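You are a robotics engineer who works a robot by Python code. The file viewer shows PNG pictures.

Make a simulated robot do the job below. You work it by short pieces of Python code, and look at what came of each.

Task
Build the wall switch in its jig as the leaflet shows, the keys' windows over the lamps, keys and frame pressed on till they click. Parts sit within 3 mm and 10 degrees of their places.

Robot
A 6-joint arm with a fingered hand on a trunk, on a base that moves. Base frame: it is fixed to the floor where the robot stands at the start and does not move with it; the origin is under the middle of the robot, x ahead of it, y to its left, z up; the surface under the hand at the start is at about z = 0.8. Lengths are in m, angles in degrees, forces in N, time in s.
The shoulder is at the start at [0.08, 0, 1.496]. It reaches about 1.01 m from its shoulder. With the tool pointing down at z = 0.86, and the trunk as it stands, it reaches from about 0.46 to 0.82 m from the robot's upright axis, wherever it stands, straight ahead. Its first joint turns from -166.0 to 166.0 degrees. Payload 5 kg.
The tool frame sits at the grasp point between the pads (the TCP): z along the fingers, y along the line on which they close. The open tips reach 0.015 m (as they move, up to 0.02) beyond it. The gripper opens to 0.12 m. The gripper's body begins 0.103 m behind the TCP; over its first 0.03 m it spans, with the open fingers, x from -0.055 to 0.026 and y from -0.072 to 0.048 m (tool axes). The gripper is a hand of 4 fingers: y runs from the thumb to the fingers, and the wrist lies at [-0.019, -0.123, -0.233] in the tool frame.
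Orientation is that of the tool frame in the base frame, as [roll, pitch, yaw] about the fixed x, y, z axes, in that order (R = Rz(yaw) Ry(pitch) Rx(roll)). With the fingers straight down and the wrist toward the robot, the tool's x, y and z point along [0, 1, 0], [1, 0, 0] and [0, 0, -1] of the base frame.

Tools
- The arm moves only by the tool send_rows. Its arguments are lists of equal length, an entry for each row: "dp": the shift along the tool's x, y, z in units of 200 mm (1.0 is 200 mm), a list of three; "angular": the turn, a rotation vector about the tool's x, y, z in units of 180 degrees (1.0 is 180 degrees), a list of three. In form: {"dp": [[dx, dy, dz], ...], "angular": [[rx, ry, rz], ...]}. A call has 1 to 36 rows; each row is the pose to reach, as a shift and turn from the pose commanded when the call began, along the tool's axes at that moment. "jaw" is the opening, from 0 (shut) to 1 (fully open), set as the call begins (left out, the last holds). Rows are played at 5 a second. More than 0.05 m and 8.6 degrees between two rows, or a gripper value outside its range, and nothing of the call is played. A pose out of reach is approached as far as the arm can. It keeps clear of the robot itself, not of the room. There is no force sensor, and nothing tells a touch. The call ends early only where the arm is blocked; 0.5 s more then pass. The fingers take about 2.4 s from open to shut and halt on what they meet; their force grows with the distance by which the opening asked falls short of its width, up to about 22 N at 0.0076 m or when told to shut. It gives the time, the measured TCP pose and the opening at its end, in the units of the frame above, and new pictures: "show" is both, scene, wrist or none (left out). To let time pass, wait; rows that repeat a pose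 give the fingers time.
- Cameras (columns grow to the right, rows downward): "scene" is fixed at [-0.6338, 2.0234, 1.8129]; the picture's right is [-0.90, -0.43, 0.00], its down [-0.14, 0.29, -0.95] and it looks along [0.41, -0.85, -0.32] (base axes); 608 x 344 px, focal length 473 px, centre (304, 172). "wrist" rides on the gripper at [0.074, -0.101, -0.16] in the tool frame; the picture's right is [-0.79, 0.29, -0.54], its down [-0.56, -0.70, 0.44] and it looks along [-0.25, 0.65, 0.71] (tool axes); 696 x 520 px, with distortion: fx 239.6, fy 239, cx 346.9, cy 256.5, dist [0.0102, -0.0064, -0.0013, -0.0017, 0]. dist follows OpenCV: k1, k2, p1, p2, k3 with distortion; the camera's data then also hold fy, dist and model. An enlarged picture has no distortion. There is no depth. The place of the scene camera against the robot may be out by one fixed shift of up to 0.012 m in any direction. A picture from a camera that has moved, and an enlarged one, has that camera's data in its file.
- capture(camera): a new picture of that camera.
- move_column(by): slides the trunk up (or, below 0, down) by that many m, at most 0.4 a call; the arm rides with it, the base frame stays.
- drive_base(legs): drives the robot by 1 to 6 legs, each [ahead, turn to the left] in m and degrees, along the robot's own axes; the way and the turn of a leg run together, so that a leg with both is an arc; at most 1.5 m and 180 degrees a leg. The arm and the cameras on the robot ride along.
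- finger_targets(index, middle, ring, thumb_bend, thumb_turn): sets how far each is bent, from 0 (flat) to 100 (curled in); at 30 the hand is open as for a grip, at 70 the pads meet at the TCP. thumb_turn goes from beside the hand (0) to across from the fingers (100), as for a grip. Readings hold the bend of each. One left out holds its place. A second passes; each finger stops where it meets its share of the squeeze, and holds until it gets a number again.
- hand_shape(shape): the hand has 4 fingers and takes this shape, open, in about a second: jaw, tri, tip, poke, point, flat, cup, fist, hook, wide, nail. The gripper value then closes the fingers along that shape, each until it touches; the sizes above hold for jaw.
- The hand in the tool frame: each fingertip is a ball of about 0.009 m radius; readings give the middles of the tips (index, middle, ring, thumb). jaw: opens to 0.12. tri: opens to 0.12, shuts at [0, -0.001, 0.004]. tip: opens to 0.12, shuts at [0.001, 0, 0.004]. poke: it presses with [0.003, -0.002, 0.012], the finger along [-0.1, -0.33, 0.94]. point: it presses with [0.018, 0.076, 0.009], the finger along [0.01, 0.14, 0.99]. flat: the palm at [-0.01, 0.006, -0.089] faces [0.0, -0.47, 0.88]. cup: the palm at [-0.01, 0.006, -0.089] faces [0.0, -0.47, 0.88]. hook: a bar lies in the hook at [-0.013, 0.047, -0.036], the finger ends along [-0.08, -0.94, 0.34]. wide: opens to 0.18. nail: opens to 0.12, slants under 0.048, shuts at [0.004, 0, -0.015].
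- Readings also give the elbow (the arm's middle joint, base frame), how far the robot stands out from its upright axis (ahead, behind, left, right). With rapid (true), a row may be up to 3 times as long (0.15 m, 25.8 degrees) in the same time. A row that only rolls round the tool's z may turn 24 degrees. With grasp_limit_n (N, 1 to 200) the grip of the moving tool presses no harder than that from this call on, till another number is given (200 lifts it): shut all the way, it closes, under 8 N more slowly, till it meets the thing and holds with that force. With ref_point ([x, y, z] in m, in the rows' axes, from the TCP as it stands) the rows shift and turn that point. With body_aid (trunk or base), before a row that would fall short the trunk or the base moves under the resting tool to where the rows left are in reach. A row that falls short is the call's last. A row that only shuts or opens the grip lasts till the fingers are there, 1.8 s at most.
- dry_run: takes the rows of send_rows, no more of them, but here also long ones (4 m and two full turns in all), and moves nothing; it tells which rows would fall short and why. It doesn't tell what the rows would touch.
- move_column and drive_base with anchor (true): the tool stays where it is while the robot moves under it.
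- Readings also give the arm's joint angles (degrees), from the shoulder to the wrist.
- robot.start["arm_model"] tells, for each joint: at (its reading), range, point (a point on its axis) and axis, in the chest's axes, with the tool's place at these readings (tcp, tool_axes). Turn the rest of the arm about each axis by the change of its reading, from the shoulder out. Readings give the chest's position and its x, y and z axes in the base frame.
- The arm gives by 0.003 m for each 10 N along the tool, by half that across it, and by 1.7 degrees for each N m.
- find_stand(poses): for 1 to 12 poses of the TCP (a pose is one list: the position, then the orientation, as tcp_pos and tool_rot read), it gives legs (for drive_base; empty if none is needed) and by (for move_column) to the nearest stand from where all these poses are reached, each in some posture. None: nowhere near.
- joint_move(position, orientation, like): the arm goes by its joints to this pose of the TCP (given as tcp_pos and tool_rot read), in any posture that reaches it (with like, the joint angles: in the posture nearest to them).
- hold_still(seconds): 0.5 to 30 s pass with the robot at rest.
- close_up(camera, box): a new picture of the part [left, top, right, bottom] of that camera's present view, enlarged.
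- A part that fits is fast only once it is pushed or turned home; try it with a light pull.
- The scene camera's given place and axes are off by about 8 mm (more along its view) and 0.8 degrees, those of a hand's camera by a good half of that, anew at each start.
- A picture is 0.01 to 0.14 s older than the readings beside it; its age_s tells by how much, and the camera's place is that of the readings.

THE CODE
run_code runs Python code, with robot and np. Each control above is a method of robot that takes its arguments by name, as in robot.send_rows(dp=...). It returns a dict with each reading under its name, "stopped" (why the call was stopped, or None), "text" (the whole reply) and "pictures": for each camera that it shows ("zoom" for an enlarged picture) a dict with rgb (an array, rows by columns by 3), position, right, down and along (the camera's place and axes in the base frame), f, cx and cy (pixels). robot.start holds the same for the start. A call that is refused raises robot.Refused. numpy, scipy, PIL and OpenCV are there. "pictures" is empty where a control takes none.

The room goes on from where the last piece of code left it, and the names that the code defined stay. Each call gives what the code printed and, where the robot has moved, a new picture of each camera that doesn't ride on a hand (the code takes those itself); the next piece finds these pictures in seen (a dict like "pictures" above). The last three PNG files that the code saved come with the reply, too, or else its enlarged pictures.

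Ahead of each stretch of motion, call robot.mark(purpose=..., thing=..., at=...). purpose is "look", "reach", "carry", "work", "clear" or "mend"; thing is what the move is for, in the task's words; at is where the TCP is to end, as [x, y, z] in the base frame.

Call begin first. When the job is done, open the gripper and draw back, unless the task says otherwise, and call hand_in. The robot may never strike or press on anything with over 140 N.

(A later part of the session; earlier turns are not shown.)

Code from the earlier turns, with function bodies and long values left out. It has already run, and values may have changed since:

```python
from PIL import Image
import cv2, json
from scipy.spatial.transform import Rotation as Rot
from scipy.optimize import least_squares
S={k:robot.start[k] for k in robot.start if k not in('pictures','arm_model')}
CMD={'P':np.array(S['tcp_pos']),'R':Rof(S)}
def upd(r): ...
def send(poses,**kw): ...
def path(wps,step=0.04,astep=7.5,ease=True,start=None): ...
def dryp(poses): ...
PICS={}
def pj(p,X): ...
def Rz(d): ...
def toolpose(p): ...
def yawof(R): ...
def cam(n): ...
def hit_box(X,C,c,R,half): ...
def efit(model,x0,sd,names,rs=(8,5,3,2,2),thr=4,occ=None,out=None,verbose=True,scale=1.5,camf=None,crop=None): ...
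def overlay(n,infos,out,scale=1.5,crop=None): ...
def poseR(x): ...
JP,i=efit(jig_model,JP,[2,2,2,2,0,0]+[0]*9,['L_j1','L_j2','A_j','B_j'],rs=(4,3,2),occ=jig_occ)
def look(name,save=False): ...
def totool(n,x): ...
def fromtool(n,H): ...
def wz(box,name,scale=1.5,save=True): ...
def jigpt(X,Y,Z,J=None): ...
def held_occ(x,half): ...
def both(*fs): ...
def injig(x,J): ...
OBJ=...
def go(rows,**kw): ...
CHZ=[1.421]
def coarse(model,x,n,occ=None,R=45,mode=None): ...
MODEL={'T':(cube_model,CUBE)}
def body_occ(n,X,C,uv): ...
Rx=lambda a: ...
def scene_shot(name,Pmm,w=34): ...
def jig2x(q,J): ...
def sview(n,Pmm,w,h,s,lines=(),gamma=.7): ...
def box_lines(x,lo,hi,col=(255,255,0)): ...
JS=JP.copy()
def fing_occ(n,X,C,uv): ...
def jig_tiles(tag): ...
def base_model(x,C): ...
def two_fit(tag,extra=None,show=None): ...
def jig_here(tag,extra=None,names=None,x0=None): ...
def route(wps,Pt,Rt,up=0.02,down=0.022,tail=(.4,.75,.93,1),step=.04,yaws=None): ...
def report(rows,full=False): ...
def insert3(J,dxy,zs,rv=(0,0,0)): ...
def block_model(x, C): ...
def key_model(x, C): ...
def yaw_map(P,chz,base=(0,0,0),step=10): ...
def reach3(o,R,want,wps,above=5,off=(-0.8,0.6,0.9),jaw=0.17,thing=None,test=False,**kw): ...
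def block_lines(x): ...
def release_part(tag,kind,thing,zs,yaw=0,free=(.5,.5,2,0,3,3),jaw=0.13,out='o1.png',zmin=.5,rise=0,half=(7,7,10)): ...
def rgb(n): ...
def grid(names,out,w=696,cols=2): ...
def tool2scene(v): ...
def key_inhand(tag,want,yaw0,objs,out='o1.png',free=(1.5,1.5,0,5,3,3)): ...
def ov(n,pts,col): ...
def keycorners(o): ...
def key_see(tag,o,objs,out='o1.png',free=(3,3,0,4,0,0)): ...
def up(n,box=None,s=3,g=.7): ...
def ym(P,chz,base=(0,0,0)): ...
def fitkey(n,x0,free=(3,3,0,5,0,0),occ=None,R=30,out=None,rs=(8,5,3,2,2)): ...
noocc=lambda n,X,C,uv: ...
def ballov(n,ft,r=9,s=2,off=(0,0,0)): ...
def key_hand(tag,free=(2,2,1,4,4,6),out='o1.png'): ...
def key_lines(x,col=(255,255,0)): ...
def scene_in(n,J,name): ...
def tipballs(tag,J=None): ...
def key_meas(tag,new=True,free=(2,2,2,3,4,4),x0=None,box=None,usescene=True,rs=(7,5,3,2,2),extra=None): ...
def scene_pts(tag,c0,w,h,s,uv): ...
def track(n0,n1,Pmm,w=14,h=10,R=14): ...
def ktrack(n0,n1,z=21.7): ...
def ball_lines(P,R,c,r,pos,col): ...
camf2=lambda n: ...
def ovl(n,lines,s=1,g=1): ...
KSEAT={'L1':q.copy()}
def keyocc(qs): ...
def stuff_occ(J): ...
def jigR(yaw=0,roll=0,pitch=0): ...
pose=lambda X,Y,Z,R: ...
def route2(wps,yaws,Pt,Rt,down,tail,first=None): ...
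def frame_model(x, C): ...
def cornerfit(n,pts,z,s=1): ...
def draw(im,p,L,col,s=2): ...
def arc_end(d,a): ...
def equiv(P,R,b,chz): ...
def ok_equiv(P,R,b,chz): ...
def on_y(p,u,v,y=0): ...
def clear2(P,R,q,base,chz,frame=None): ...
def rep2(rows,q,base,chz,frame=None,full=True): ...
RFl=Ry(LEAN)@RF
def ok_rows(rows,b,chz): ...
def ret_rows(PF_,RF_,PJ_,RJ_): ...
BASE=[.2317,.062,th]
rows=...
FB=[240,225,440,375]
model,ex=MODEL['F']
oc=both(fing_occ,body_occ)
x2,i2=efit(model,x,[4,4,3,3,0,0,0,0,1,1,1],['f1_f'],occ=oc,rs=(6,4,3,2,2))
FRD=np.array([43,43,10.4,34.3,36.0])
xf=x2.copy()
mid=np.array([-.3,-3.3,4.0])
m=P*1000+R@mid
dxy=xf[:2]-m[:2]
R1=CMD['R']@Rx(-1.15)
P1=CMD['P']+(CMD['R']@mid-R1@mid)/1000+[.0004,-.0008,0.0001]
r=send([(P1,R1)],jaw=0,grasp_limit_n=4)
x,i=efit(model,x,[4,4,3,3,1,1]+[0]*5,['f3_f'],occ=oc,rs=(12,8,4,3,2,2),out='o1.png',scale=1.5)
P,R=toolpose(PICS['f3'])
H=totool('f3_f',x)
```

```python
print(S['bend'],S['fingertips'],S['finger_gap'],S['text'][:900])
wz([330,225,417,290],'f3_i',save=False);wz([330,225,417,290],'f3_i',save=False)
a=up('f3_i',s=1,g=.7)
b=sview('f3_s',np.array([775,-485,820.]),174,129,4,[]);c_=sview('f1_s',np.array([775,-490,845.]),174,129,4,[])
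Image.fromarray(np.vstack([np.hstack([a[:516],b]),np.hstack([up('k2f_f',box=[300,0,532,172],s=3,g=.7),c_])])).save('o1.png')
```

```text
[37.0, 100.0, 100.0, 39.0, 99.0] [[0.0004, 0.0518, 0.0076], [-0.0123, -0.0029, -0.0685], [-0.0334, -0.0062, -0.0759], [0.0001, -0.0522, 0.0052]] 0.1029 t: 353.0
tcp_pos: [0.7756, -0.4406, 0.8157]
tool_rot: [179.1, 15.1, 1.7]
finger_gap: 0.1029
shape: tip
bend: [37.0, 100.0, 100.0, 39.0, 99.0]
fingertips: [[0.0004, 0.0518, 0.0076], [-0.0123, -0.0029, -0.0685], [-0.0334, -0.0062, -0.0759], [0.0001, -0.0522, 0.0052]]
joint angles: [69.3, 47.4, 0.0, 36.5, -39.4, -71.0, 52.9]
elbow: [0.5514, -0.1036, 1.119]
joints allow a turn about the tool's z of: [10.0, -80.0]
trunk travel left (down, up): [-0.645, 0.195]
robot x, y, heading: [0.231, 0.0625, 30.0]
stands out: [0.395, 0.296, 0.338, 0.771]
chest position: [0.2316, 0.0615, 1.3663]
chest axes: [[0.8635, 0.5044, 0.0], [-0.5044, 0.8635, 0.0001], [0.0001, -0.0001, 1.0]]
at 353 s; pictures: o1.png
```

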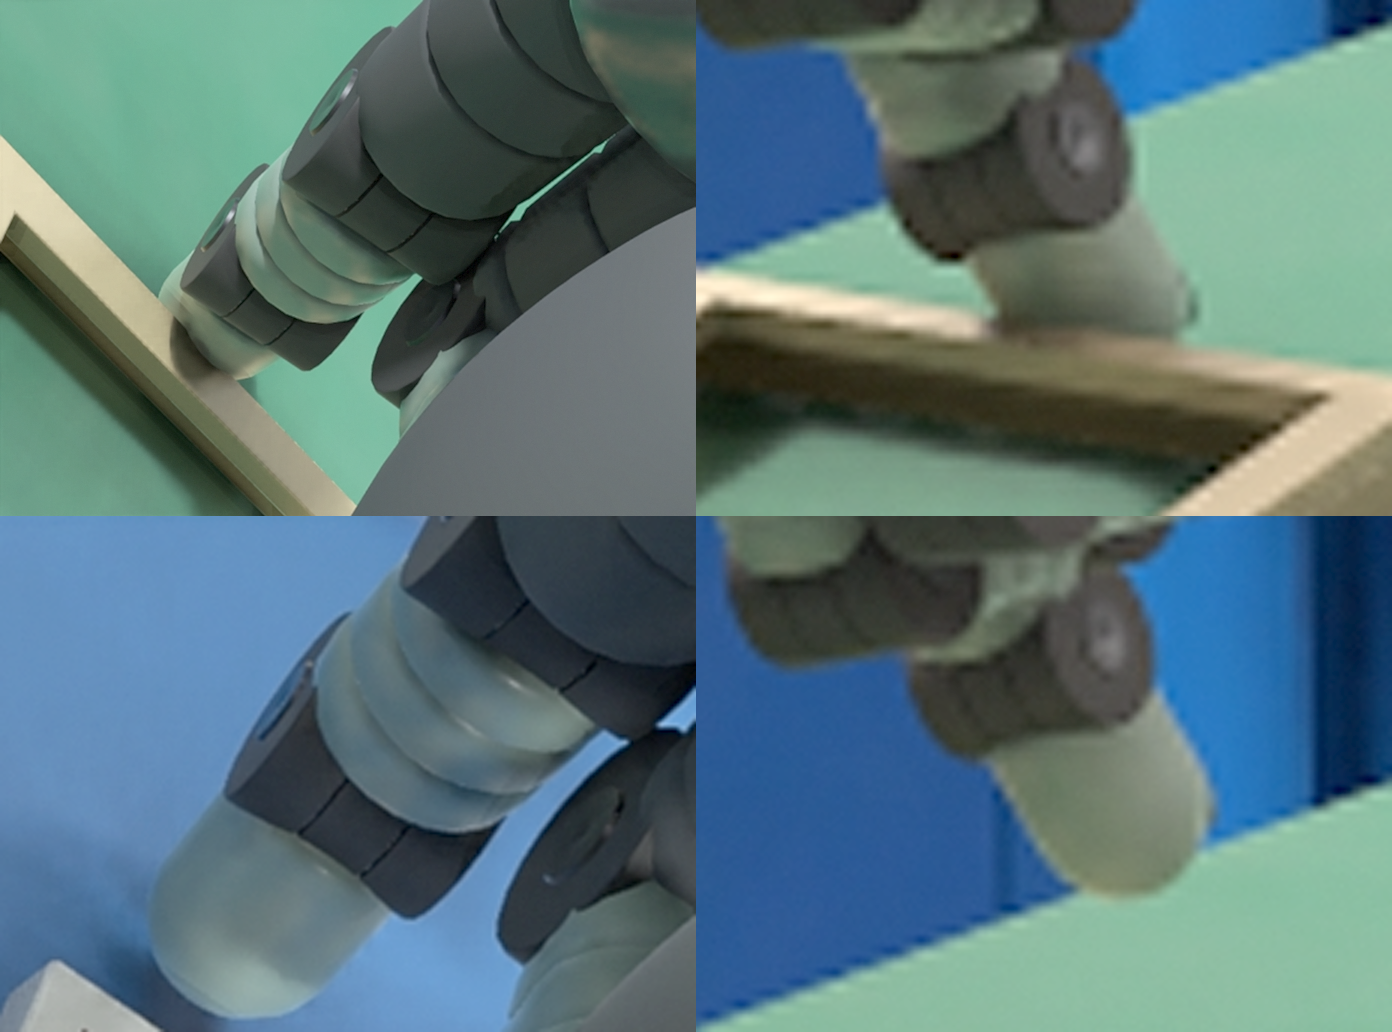

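```python
import inspect
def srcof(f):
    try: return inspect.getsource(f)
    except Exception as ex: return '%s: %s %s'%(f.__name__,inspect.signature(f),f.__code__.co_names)
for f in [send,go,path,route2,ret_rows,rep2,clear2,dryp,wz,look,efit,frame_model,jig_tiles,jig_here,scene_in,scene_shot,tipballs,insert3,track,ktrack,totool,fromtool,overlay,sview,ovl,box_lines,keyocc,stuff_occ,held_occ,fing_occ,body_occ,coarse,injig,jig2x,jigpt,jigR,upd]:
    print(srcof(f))
print(S)
```

```text
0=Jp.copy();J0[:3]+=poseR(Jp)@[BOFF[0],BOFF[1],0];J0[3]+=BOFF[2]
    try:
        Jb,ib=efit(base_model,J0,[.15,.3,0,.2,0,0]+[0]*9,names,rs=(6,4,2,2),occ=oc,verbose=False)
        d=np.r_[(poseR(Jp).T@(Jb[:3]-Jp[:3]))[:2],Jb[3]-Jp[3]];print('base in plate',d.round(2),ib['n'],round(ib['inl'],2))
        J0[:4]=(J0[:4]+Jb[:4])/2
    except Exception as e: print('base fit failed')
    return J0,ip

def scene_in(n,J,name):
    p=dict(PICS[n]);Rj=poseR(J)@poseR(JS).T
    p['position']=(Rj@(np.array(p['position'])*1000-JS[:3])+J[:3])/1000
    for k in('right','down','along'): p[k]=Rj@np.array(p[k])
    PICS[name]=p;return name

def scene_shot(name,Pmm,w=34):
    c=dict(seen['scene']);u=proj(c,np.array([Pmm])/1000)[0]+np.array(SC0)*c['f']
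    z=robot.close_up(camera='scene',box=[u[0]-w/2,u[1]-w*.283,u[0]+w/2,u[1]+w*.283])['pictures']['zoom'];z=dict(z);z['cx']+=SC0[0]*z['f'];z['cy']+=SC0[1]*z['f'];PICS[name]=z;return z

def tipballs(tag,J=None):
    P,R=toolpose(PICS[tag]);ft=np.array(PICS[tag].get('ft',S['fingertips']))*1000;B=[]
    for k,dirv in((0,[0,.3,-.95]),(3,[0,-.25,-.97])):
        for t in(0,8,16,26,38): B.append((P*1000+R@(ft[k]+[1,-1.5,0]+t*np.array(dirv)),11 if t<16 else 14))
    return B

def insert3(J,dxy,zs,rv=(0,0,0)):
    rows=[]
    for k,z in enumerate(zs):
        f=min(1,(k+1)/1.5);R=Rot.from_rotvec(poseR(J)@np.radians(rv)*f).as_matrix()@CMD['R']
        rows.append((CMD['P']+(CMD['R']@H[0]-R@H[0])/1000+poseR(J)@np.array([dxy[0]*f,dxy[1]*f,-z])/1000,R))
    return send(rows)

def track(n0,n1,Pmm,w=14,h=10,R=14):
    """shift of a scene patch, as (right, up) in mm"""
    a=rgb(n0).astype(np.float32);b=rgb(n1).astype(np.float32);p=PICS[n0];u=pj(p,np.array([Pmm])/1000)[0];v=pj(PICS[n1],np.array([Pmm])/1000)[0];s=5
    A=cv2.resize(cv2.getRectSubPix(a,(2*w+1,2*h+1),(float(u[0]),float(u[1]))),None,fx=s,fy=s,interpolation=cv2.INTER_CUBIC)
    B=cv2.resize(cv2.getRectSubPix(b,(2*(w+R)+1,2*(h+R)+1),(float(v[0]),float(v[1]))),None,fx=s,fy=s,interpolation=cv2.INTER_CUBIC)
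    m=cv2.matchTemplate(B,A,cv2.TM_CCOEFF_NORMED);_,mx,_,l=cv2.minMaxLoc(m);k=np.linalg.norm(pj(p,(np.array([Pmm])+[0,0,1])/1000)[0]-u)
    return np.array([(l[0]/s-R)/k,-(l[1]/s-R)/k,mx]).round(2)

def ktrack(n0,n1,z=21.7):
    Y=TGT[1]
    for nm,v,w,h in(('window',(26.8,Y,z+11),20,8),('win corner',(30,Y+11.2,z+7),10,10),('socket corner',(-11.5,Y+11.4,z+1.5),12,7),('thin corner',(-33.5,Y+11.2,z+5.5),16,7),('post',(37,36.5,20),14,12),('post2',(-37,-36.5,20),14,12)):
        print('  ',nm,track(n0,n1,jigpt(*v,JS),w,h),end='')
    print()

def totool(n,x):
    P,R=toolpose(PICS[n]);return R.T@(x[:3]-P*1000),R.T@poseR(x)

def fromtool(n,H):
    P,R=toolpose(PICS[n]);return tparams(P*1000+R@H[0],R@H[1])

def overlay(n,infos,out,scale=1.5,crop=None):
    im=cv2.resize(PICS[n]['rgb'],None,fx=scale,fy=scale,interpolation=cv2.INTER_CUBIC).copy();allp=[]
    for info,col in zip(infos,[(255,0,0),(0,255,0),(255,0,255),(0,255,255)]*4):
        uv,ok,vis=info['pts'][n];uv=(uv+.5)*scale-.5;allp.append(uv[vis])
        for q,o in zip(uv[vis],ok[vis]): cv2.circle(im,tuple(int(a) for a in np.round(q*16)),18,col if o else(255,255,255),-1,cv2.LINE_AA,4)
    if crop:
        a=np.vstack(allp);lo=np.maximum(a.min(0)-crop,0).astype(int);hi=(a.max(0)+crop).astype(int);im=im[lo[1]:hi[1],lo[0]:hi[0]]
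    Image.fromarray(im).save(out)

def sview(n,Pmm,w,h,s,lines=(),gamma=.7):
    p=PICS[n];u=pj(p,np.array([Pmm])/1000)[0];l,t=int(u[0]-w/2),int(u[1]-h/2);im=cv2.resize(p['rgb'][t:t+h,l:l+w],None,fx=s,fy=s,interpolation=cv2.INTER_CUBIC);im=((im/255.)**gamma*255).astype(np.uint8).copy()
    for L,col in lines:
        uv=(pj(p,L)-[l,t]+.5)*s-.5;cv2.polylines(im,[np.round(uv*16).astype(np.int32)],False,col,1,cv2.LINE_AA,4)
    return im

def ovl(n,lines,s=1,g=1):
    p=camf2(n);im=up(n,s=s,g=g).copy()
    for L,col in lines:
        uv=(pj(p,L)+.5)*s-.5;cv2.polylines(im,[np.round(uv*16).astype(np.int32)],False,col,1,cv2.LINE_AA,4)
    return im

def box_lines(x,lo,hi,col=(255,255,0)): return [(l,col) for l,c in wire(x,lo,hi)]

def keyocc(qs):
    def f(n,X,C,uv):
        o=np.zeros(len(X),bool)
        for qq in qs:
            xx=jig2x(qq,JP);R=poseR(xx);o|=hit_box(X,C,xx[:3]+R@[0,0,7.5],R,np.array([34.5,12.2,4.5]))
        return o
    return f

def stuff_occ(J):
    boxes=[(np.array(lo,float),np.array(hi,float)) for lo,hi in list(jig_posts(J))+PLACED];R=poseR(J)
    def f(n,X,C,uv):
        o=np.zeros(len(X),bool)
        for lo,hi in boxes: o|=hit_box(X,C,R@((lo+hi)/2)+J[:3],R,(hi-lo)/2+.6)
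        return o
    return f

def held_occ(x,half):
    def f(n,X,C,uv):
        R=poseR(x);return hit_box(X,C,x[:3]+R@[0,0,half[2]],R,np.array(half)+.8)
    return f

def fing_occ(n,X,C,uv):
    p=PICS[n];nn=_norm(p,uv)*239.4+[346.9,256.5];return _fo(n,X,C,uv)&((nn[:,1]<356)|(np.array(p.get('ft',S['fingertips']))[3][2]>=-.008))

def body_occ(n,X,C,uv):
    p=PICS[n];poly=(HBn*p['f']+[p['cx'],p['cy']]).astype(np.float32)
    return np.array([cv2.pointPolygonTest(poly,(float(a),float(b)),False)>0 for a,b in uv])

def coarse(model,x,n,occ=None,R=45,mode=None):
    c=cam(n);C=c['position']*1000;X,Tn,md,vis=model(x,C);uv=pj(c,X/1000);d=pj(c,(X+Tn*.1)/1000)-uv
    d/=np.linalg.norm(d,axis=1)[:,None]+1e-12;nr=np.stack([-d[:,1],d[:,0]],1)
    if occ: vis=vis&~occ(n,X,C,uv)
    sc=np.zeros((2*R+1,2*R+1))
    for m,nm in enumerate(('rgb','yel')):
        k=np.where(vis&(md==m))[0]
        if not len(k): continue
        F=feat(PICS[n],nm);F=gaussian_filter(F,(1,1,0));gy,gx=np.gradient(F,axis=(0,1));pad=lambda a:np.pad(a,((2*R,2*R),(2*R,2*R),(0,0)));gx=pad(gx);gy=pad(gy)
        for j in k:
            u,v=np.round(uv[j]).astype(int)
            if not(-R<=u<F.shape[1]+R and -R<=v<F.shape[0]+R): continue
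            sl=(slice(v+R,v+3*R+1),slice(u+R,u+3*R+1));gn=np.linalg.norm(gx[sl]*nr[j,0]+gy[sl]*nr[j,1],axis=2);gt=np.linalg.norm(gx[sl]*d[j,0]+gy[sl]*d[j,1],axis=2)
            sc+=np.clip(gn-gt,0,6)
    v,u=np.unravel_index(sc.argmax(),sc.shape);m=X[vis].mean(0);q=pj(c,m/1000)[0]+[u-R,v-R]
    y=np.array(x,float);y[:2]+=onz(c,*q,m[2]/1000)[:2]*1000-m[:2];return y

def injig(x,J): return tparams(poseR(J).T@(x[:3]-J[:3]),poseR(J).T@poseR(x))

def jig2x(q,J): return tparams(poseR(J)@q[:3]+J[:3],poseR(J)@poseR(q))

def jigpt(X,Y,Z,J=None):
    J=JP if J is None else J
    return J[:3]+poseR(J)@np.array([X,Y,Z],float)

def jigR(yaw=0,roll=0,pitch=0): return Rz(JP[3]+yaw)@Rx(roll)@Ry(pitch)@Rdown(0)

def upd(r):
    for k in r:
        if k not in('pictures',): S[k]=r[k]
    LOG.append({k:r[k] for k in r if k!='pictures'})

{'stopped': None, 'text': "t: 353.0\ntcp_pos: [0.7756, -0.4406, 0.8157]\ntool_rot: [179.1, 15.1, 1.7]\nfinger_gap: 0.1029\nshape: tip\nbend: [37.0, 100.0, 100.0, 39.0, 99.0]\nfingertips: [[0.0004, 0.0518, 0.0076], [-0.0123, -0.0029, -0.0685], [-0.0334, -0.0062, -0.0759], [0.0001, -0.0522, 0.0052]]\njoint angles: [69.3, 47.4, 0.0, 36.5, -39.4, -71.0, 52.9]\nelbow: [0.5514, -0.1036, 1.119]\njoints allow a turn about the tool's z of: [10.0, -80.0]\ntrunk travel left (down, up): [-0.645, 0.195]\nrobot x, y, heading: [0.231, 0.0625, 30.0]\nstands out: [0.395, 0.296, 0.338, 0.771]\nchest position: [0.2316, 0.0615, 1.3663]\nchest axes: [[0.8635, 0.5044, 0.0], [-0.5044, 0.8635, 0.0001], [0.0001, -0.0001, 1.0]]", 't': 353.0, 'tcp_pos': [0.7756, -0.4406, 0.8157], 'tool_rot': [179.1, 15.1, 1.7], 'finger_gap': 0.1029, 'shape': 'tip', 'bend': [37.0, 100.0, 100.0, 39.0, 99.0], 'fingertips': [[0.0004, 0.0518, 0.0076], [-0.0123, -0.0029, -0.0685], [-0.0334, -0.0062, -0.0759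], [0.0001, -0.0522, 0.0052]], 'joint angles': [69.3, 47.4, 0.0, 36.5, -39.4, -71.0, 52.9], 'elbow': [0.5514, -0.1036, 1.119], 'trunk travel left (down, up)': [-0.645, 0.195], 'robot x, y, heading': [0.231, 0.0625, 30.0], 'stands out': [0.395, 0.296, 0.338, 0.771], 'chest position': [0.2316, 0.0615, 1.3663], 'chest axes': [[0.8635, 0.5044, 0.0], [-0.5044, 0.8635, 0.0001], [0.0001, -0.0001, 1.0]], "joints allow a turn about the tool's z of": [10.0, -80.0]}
at 353 s; pictures: none, as the robot has not moved
```

```python
look('g0');wz(FB,'g0_f',save=False);scene_shot('g0_s',np.array([775,-438,812.]),w=40)
Image.fromarray(PICS['g0']['rgb']).save('o1.png');Image.fromarray(up('g0_f',s=1.5,g=.8)).save('o2.png');Image.fromarray(up('g0_s',s=2,g=.7)).save('o3.png')
print([k for k in PICS][-30:]);print(H)
```

```text
actual [ 0.7754 -0.441   0.8176] yaw -87.91 tilt [-14.92  -1.4 ] | off cmd mm [-0.31  2.19  5.59] [0.07 0.15 0.07] gap 0.1029
['k1e_f', 'k1e_s', 'k1e_j', 'k1e_j2', 'k1e_j3', 'k1e_sw', 'k1f', 'k1f_s', 'k1g', 'k1g_s', 'fr_s', 'fr_sw', 'fl_s', 'col_s', 'col2_s', 'col3_s', 'f0', 'f1', 'f1_f', 'f1_s', 'f2', 'f2_f', 'f2_s', 'f3', 'f3_f', 'f3_s', 'f3_i', 'g0', 'g0_f', 'g0_s']
(array([ 1.2948, -1.4969, 17.4022]), array([[ 0.9664,  0.0065, -0.2568],
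       [ 0.0164, -0.9992,  0.0362],
       [-0.2564, -0.0392, -0.9658]]))
at 353 s; pictures: o1.png, o2.png, o3.png
```

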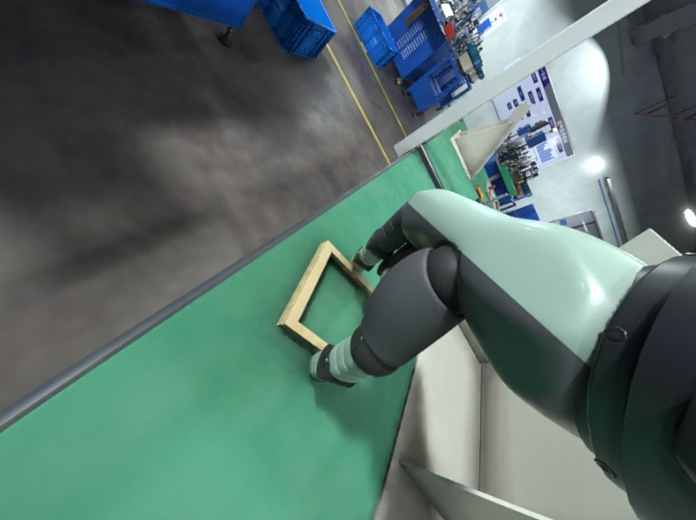

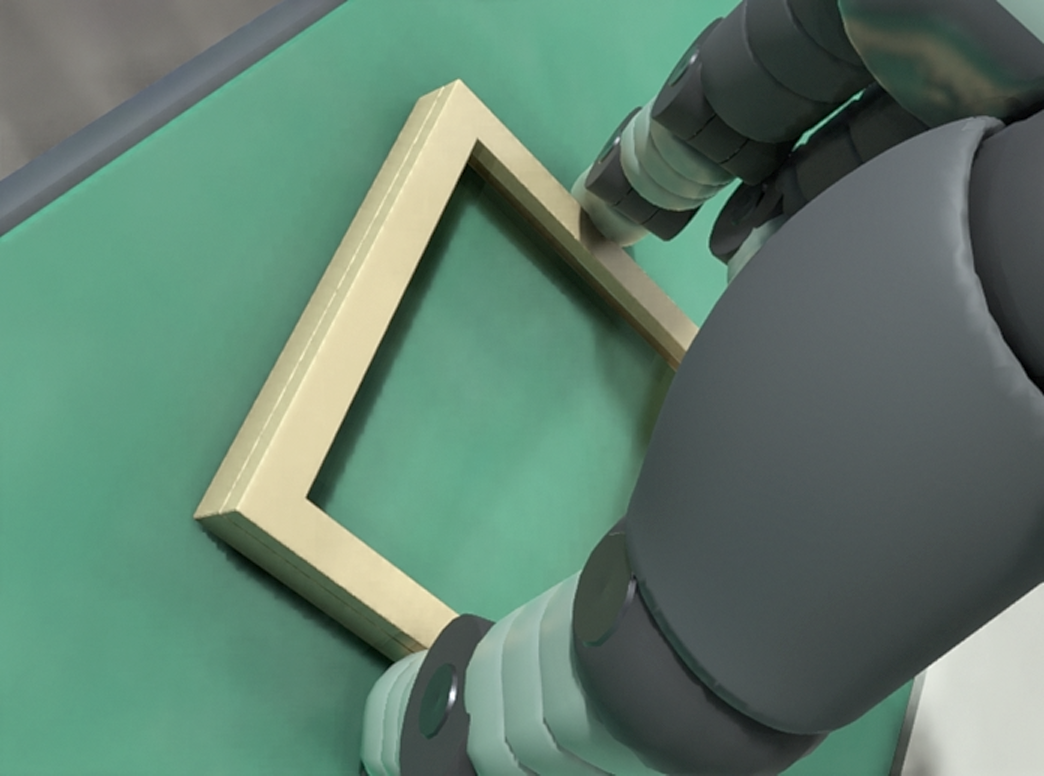

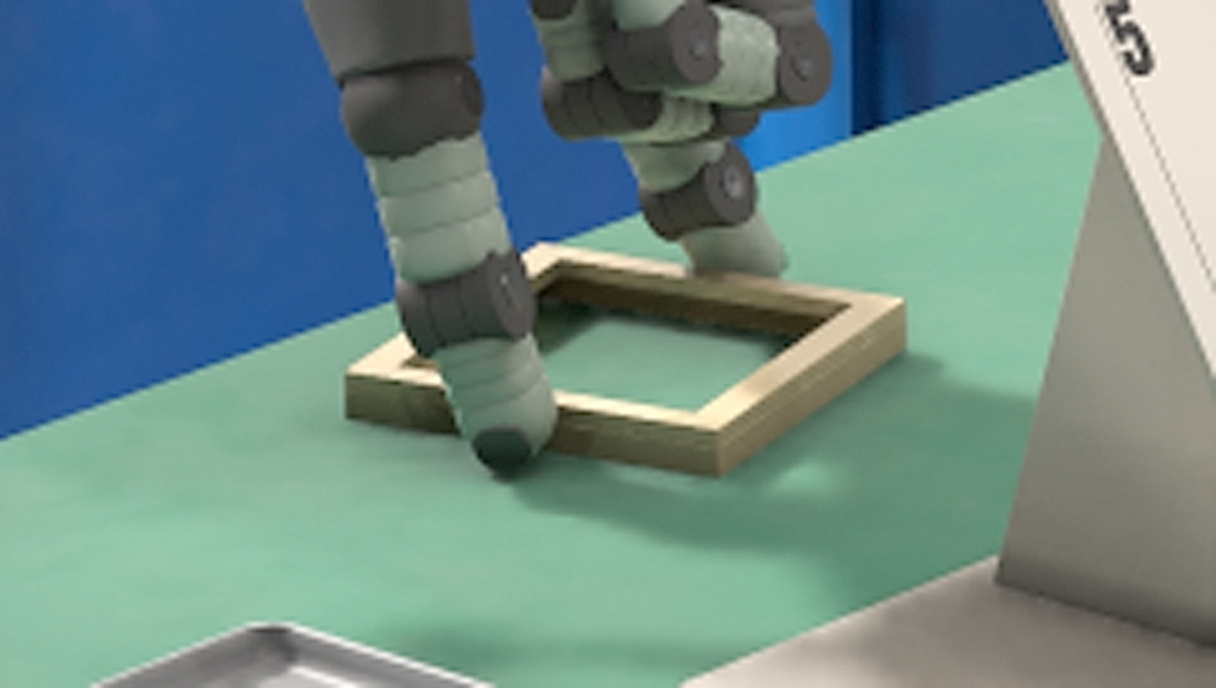

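```python
robot.mark(purpose='carry',thing='frame',at=[float(v) for v in jigpt(0,0,45)/1000])
Z=np.array([0,0,1.]);P0=CMD['P'].copy();R0=CMD['R'].copy()
r=go([(P0+Z*d,R0) for d in(.002,.005,.009,.012)])
print(S['tcp_pos'],S['finger_gap'],S['bend'],S['fingertips'][0],S['fingertips'][3])
look('g1');wz(FB,'g1_f',save=False);scene_shot('g1_s',np.array([775,-438,818.]),w=40)
Image.fromarray(up('g1_f',s=1.5,g=.8)).save('o2.png');Image.fromarray(up('g1_s',s=2,g=.7)).save('o3.png')
```

```text
[0.7768, -0.4408, 0.8289] 0.101 [37.0, 99.0, 100.0, 40.0, 99.0] [0.0004, 0.0518, 0.0076] [-0.0005, -0.0516, 0.0046]
actual [ 0.7762 -0.4416  0.8285] yaw -87.80 tilt [-14.87  -1.51] | off cmd mm [0.5  1.58 4.46] [-0.02  0.1   0.17] gap 0.101
at 354 s; pictures: scene, o2.png, o3.png
```

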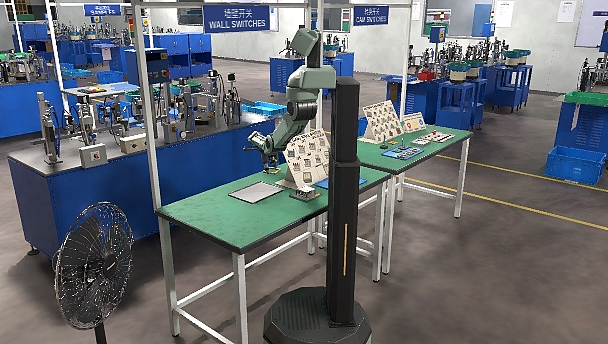

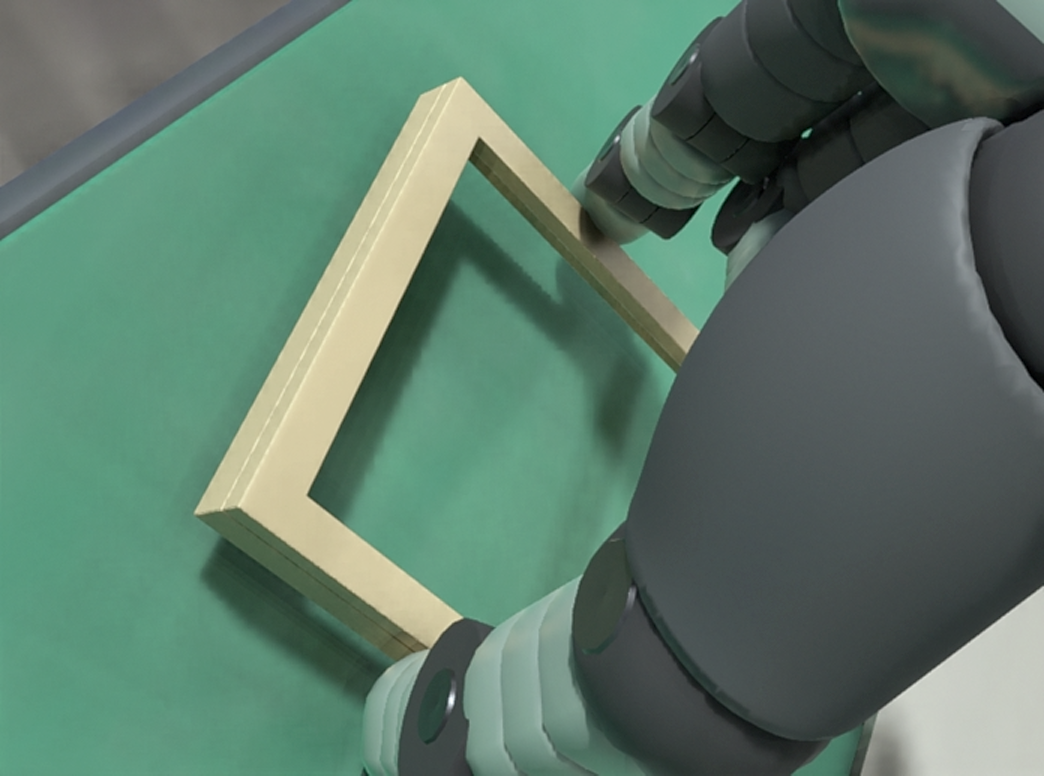

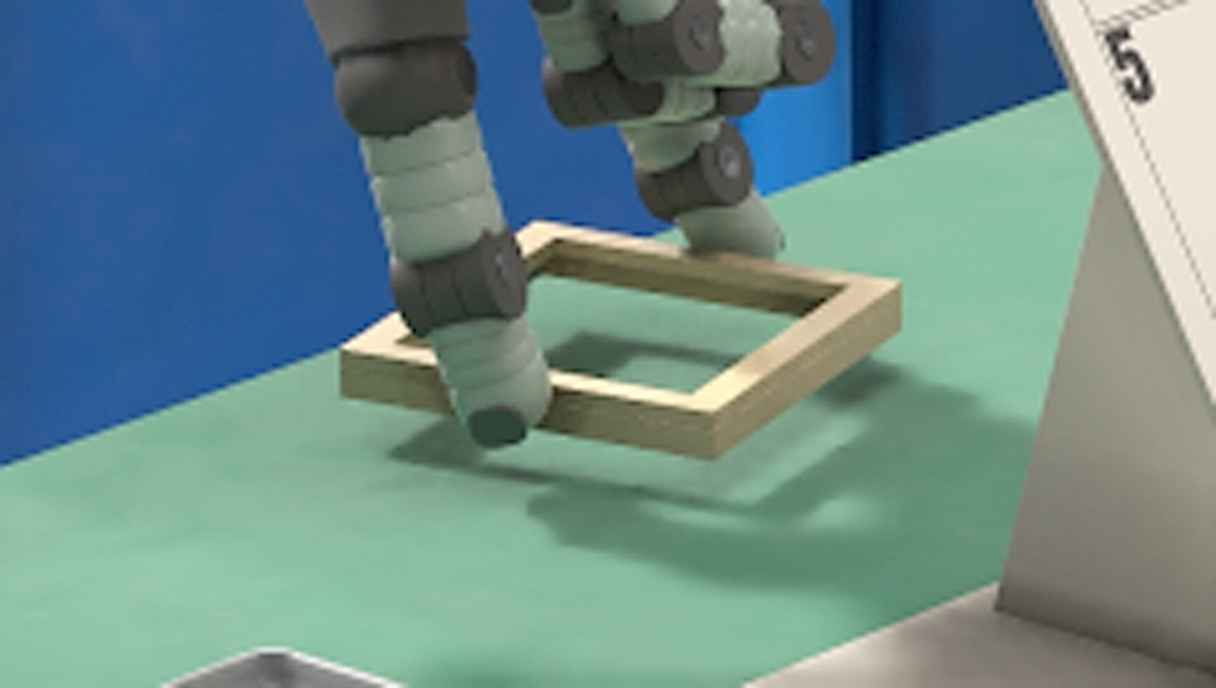

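```python
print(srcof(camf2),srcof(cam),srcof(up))
def fpnp(n,uvs,Xl,x0):
    c=cam(n)
    def f(y): return (pj(c,(Xl@poseR(y).T+y[:3])/1000)-uvs).ravel()
    s=least_squares(f,np.array(x0[:6],float));return s.x,s.fun
a,b,h,ia,ib=FRD
uvs=(np.array([[461,78],[241,508],[421,96],[196,513],[481,137],[307,494]])+.5)/1.5-.5
# which local corners: camera is on the +x tool side
x0=np.array([775,-438,815,1.9,0,0.])
print(pj(cam('g1_f'),np.array([[sx*43,sy*43,10] for sx in(-1,1) for sy in(-1,1)])@poseR(x0).T/1000+x0[:3]/1000)*1.5)
Xl=np.array([[a,-b,h],[a,b,h],[a,-b,0],[a,b,0],[ia,-ib,h],[ia,ib,h]])
y,res_=fpnp('g1_f',uvs,Xl,x0);print(y.round(2),res_.round(2))
model=frame_model
x,i=efit(model,np.r_[y,FRD],[2,2,2,3,4,4,0,0,0,0,0],['g1_f'],occ=both(fing_occ,body_occ),rs=(4,3,2,2),out='o1.png')
H=totool('g1_f',x);print(H[0].round(2),H[1].round(3),(poseR(x)[:2,2]*57.3).round(2))
```

```text
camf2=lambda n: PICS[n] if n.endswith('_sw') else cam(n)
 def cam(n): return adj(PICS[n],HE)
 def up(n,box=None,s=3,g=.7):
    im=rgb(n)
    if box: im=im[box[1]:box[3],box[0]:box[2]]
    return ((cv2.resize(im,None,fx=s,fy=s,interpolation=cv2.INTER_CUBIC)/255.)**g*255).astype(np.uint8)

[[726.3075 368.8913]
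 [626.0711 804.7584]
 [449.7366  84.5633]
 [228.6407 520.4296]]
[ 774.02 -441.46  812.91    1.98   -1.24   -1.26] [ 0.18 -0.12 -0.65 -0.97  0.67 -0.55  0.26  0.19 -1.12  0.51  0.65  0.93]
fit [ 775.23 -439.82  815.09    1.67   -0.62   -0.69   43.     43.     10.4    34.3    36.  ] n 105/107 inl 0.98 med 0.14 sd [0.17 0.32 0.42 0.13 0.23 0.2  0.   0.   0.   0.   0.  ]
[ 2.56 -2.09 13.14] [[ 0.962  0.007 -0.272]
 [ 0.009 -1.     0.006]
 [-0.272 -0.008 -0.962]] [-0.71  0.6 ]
at 354 s; pictures: o1.png
```

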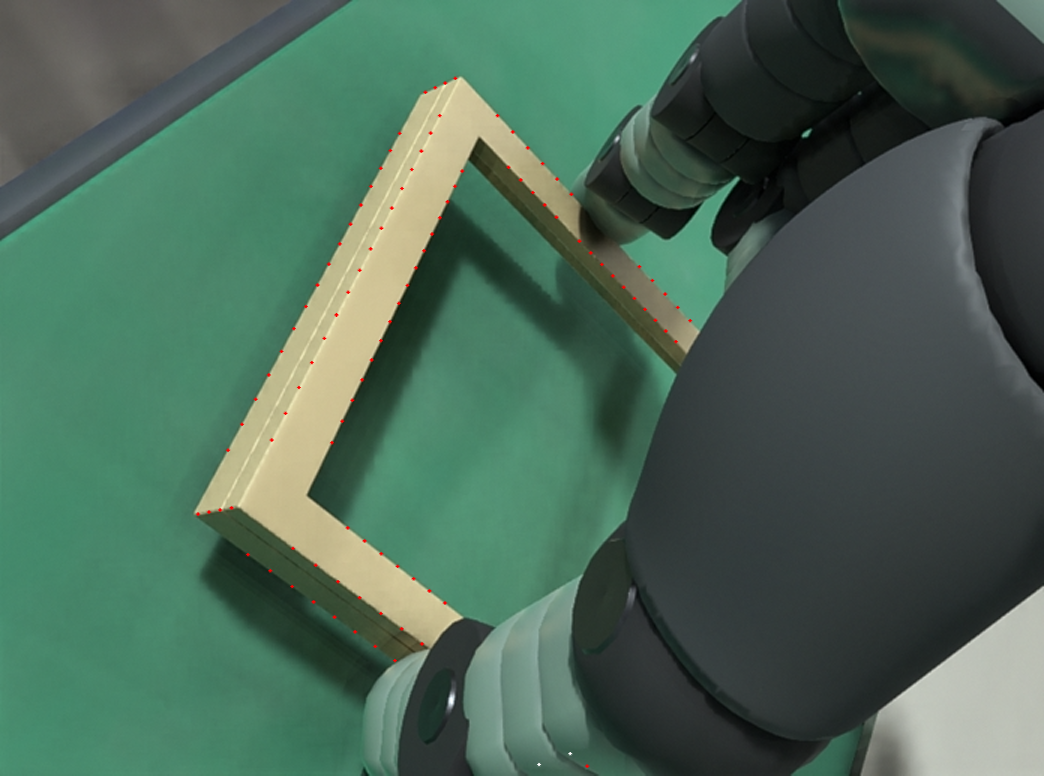

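```python
r=robot.hold_still(seconds=1.5);upd(r)
look('g2');wz(FB,'g2_f',save=False)
x2,i=efit(frame_model,x,[2,2,2,3,4,4,0,0,0,0,0],['g2_f'],occ=both(fing_occ,body_occ),rs=(6,4,3,2,2),out='o1.png')
H2=totool('g2_f',x2);print(H2[0].round(2),(H2[0]-H[0]).round(2),np.degrees(Rot.from_matrix(H2[1]@H[1].T).as_rotvec()).round(2),S['fingertips'][0],S['fingertips'][3],S['finger_gap'])
def ptrack(n0,n1,uv,w=14,R=10):
    a=rgb(n0).astype(np.float32);b=rgb(n1).astype(np.float32);s=6
    A=cv2.resize(cv2.getRectSubPix(a,(2*w+1,2*w+1),tuple(map(float,uv))),None,fx=s,fy=s,interpolation=cv2.INTER_CUBIC)
    B=cv2.resize(cv2.getRectSubPix(b,(2*(w+R)+1,2*(w+R)+1),tuple(map(float,uv))),None,fx=s,fy=s,interpolation=cv2.INTER_CUBIC)
    m=cv2.matchTemplate(B,A,cv2.TM_CCOEFF_NORMED);_,mx,_,l=cv2.minMaxLoc(m);return np.array([l[0]/s-R,l[1]/s-R,mx]).round(2)
for uv in uvs: print(ptrack('g1_f','g2_f',uv),end=' ')
```

```text
actual [ 0.776  -0.4417  0.8289] yaw -87.83 tilt [-14.93  -1.48] | off cmd mm [0.3  1.49 4.84] [0.   0.16 0.14] gap 0.101
fit [ 775.06 -439.76  815.66    1.59   -0.48   -0.44   43.     43.     10.4    34.3    36.  ] n 105/107 inl 0.98 med 0.12 sd [0.17 0.31 0.42 0.13 0.23 0.2  0.   0.   0.   0.   0.  ]
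[ 2.57 -2.22 12.94] [ 0.   -0.14 -0.2 ] [ 0.12 -0.19  0.02] [0.0004, 0.0518, 0.0076] [-0.0005, -0.0516, 0.0046] 0.101
[-0.33  0.17  1.  ] [-0.33  0.    1.  ] [-0.17  0.17  1.  ] [-0.17  0.    1.  ] [-0.17  0.17  1.  ] [-0.33  0.    1.  ]
at 356 s; pictures: scene, o1.png
```

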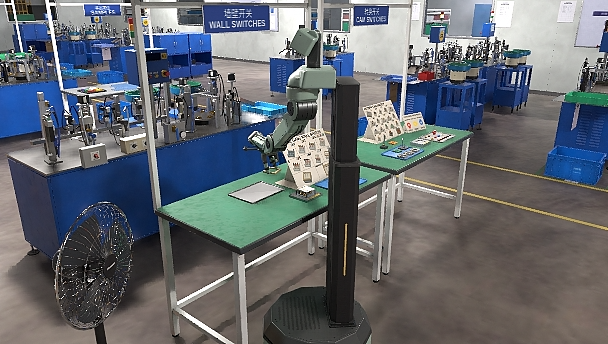

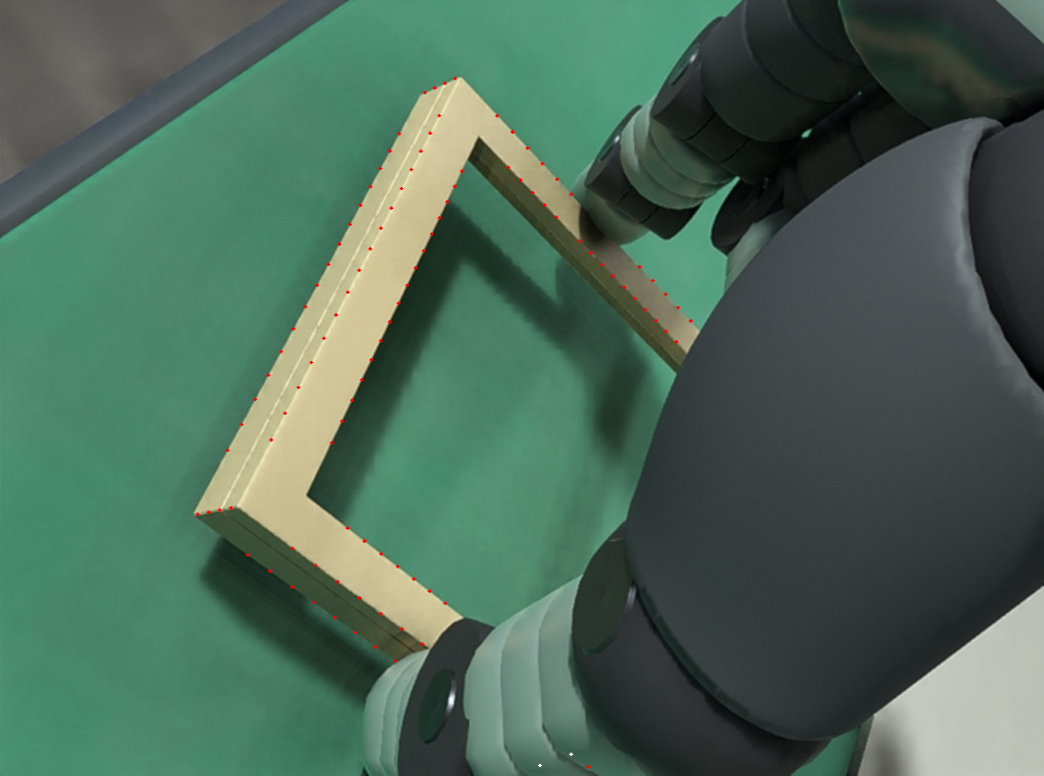

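```python
H=H2
OFFF=np.array([.3,1.5,4.5])
RJf=poseR(JP)@H[1].T
PJf=(jigpt(0,0,44)+[2,-1.5,0]-RJf@H[0]-OFFF)/1000
print(PJf,yawof(RJf),RJf.round(3),Rz(-16.5)@RFl)
RF_=CMD['R']
rows=path([(CMD['P']+[0,0.012,.014],RF_),(np.array([.765,-.27,.86]),Rz(8)@RF_),(np.array([.67,-.12,.875]),Rz(18)@RF_),(np.array([.52,-.105,.882]),Rz(10)@RF_),(PJf+[0.004,0.004,.008],RJf),(PJf,RJf)])
q=np.array(S['joint angles'])
rep2(rows,q,BASE,CHZ[0],frame=H);print(len(rows),dryp(rows))
```

```text
[ 0.4178 -0.1915  0.8702] -104.02962077477878 [[ 0.934 -0.242 -0.263]
 [-0.236 -0.97   0.058]
 [-0.269  0.008 -0.963]] [[ 0.9351 -0.2532 -0.2482]
 [-0.2424 -0.9674  0.0735]
 [-0.2587 -0.0086 -0.9659]]
[[   0.776   -0.429    0.839  -87.835   68.      44.      47.     -38.     -77.      49.       0.      46.      24.     109.    1019.   ]
 [   0.775   -0.395    0.847  -85.931   66.      39.      59.     -38.     -82.      45.       0.      62.      23.     101.    1004.   ]
 [   0.773   -0.355    0.853  -84.028   63.      34.      68.     -37.     -86.      43.       0.      88.      23.      89.     980.   ]
 [   0.77    -0.314    0.856  -82.125   60.      29.      77.     -38.     -90.      42.       0.     113.      22.      77.     961.   ]
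 [   0.766   -0.275    0.859  -80.222   57.      25.      84.     -38.     -93.      41.       0.     114.       6.      80.     946.   ]
 [   0.757   -0.237    0.863  -78.08    54.      21.      91.     -39.     -96.      40.       0.     106.       6.      82.     933.   ]
 [   0.74    -0.195    0.867  -75.903   50.      17.      98.     -39.     -99.      39.       0.     105.       4.     101.     919.   ]
 [   0.717   -0.158    0.87   -73.726   47.      12.     106.     -40.    -102.      38.       0.     120.       5.     125.     907.   ]
 [   0.69    -0.13     0.873  -71.549   44.       7.     113.     -40.    -104.      37.       0.     123.       5.     138.     898.   ]
 [   0.662   -0.118    0.876  -70.547   44.       3.     118.     -40.    -105.      35.       0.     117.       4.     124.     893.   ]
 [   0.625   -0.112    0.878  -72.604   44.      -2.     124.     -41.    -106.      36.       0.     104.       4.     105.     890.   ]
 [   0.583   -0.108    0.88   -74.66    45.      -7.     129.     -42.    -108.      36.       0.      97.       4.      90.     889.   ]
 [   0.542   -0.105    0.882  -76.716   47.     -12.     134.     -42.    -108.      37.       0.      98.       1.      75.     892.   ]
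 [   0.508   -0.107    0.882  -80.791   49.     -15.     137.     -42.    -108.      38.       0.      93.       1.      69.     895.   ]
 [   0.477   -0.127    0.882  -88.058   56.     -16.     137.     -42.    -109.      39.       0.      81.       1.      63.     896.   ]
 [   0.449   -0.157    0.881  -95.326   64.     -14.     136.     -42.    -108.      37.       0.      80.       1.      54.     894.   ]
 [   0.426   -0.184    0.879 -102.595   72.     -12.     134.     -42.    -108.      37.       0.      91.       0.      55.     892.   ]
 [   0.418   -0.192    0.87  -104.03    74.     -12.     133.     -41.    -107.      38.       0.      91.       0.      56.     892.   ]]
n 18 leaflet arm 46.0 hand 54.0 ik 0.0 low 889.0
18 every row is in reach
fingertips at the last pose, as now bent (base frame): [[0.403, -0.241, 0.866], [0.424, -0.187, 0.939], [0.407, -0.18, 0.952], [0.429, -0.14, 0.868]]
at 356 s; pictures: scene
```

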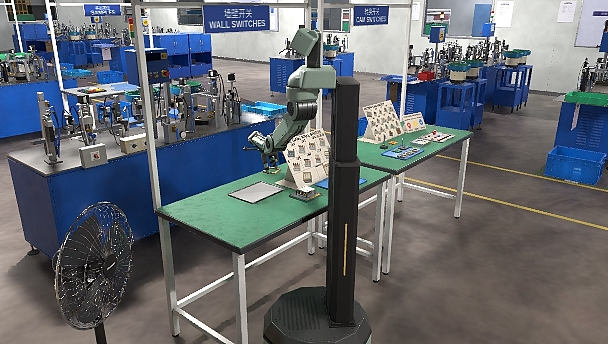

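```python
robot.mark(purpose='carry',thing='frame',at=[float(v) for v in PJf])
r=go(rows);print(S['tcp_pos'],S['finger_gap'],S['joint angles'],S['fingertips'][0],S['fingertips'][3])
look('h0');wz(FB,'h0_f',save=False);scene_shot('h0_s',jigpt(0,0,30,JS),w=44)
Image.fromarray(PICS['h0']['rgb']).save('o1.png');Image.fromarray(up('h0_f',s=1.5,g=.8)).save('o2.png');Image.fromarray(up('h0_s',s=2,g=.7)).save('o3.png')
```

```text
[0.4176, -0.191, 0.8732] 0.1029 [74.4, -12.5, 0.0, 133.3, -41.2, -106.4, 37.2] [0.0004, 0.0518, 0.0076] [-0.0001, -0.0522, 0.005]
actual [ 0.4168 -0.1907  0.8745] yaw -103.75 tilt [-14.85   3.05] | off cmd mm [-1.02  0.88  4.24] [-0.19 -0.22  0.28] gap 0.1029
at 360 s; pictures: scene, o1.png, o2.png, o3.png
```

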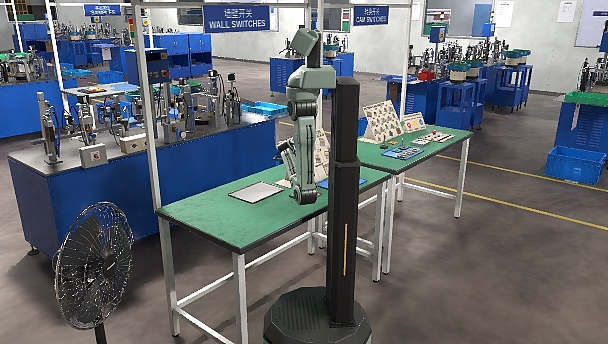

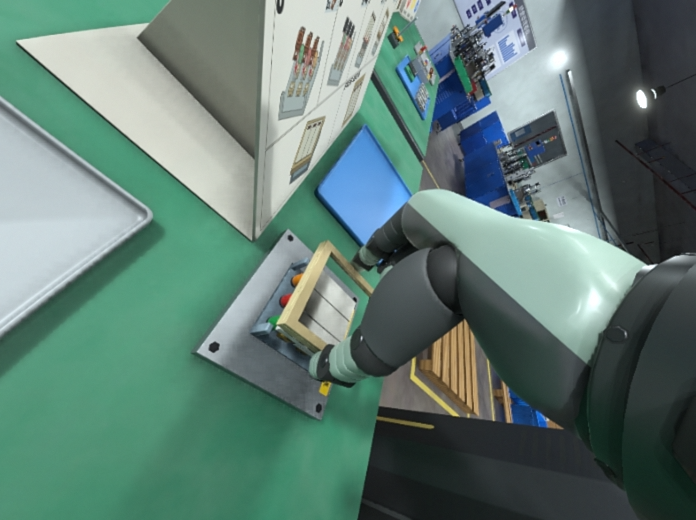

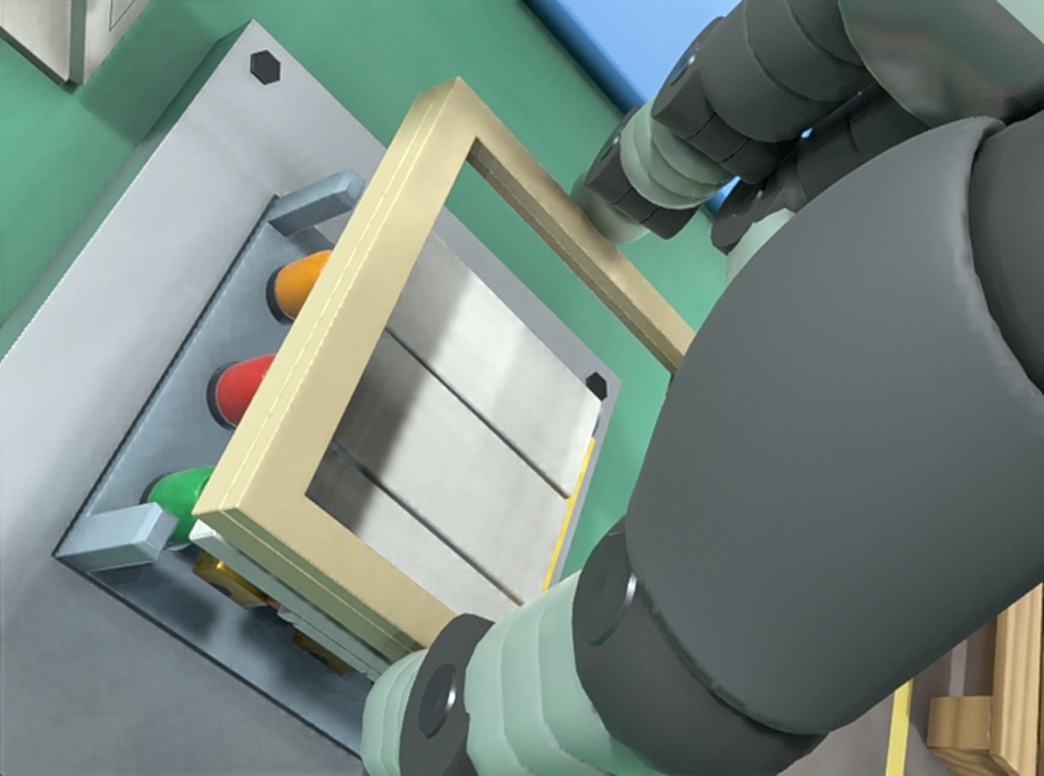

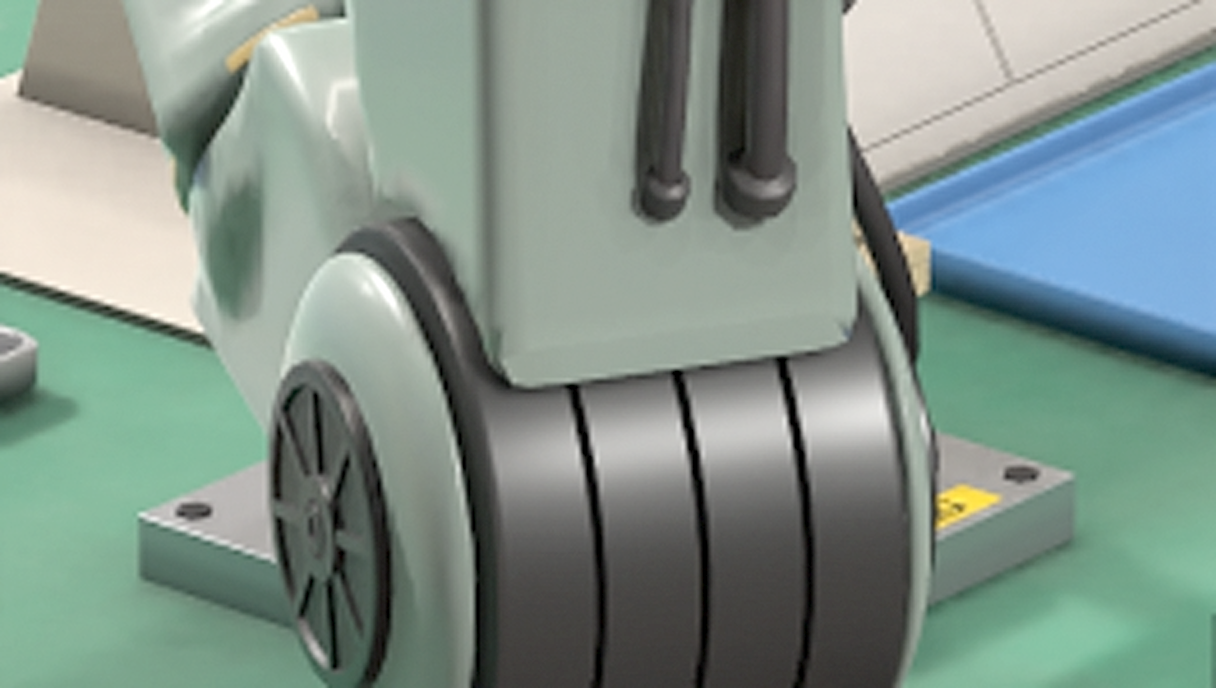

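```python
print(KSEAT)
def frame_occ(x):
    R=poseR(x);a,b,h,ia,ib=FRD;bs=[((s*(a+ia)/2,0,h/2),((a-ia)/2,b,h/2)) for s in(-1,1)]+[((0,s*(b+ib)/2,h/2),(a,(b-ib)/2,h/2)) for s in(-1,1)]
    def f(n,X,C,uv):
        o=np.zeros(len(X),bool)
        for c,hf in bs: o|=hit_box(X,C,x[:3]+R@np.array(c),R,np.array(hf)+.8)
        return o
    return f
KQ=[np.array(v) for v in (KSEAT.values() if isinstance(KSEAT,dict) else KSEAT)]
def frame_meas(tag,new=True,J0=None,x0=None,free=(2,2,2,3,4,4),rs=(6,4,3,2,2)):
    if new: look(tag);wz(FB,tag+'_f',save=False)
    if new or tag+'_j' not in PICS: jig_tiles(tag)
    x0=fromtool(tag+'_f',H) if x0 is None else x0
    x,i=efit(frame_model,np.r_[x0[:6],FRD],list(free)+[0]*5,[tag+'_f'],occ=both(fing_occ,body_occ),rs=rs,verbose=False)
    J,ij=jig_here(tag,both(frame_occ(x),keyocc(KQ)),x0=J0)
    q=injig(x,J);Pt_,Rt_=toolpose(PICS[tag]);tj=poseR(J).T@(Pt_*1000-J[:3]);tb=poseR(JP)@tj+JP[:3];h=totool(tag+'_f',x)
    print('frame inl %.2f n %d, jig inl %.2f n %d'%(i['inl'],i['n'],ij['inl'],ij['n']),'J',J[:6].round(2),'in hand',h[0].round(2),np.degrees(Rot.from_matrix(h[1]@H[1].T).as_rotvec()).round(2),S['fingertips'][0],S['fingertips'][3],'\nFRAME IN JIG',q.round(2),'up(deg)',(poseR(q)[:2,2]*57.3).round(2),'sd',i['sd'][:6].round(2),'tool seen-cmd',(tb-CMD['P']*1000).round(2))
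    overlay(tag+'_f',[ij,i],'o1.png');return q,J,x,ij
q,J,x,ij=frame_meas('h0',new=False)
ims=[]
for s_ in('_j','_j2','_j3','_j4'):
    if 'h0'+s_ in PICS: overlay('h0'+s_,[ij],'t.png',scale=1);ims.append(np.array(Image.open('t.png')))
while len(ims)<4: ims.append(ims[0]*0)
Image.fromarray(np.vstack([np.hstack(ims[:2]),np.hstack(ims[2:])])).save('o2.png');overlay('h0_f',[ij],'o3.png')
```

```text
{'L1': array([ 0.3499, 23.6344, 19.7393,  1.081 , -0.1997, -0.5981]), 'L3': array([  0.2023, -23.9107,  19.6832,   0.396 ,   1.2386,  -0.2869]), 'L2': array([ 0.2174, -0.0689, 19.7193, -0.4386, -0.206 , -0.33  ])}
base in plate [-0.1   0.77 -0.18] 125 0.7
frame inl 0.86 n 107, jig inl 0.90 n 307 J [ 416.92 -185.06  818.84  -14.73   -0.35    0.01] in hand [ 3.08 -1.84 14.21] [-0.12  0.94 -0.23] [0.0004, 0.0518, 0.0076] [-0.0001, -0.0522, 0.005] 
FRAME IN JIG [ 0.51 -4.01 41.06  0.66  0.18 -1.21] up(deg) [-1.21 -0.19] sd [0.23 0.25 0.41 0.13 0.23 0.22] tool seen-cmd [-2.34 -0.63  2.92]
at 360 s; pictures: t.png, o2.png, o3.png
```

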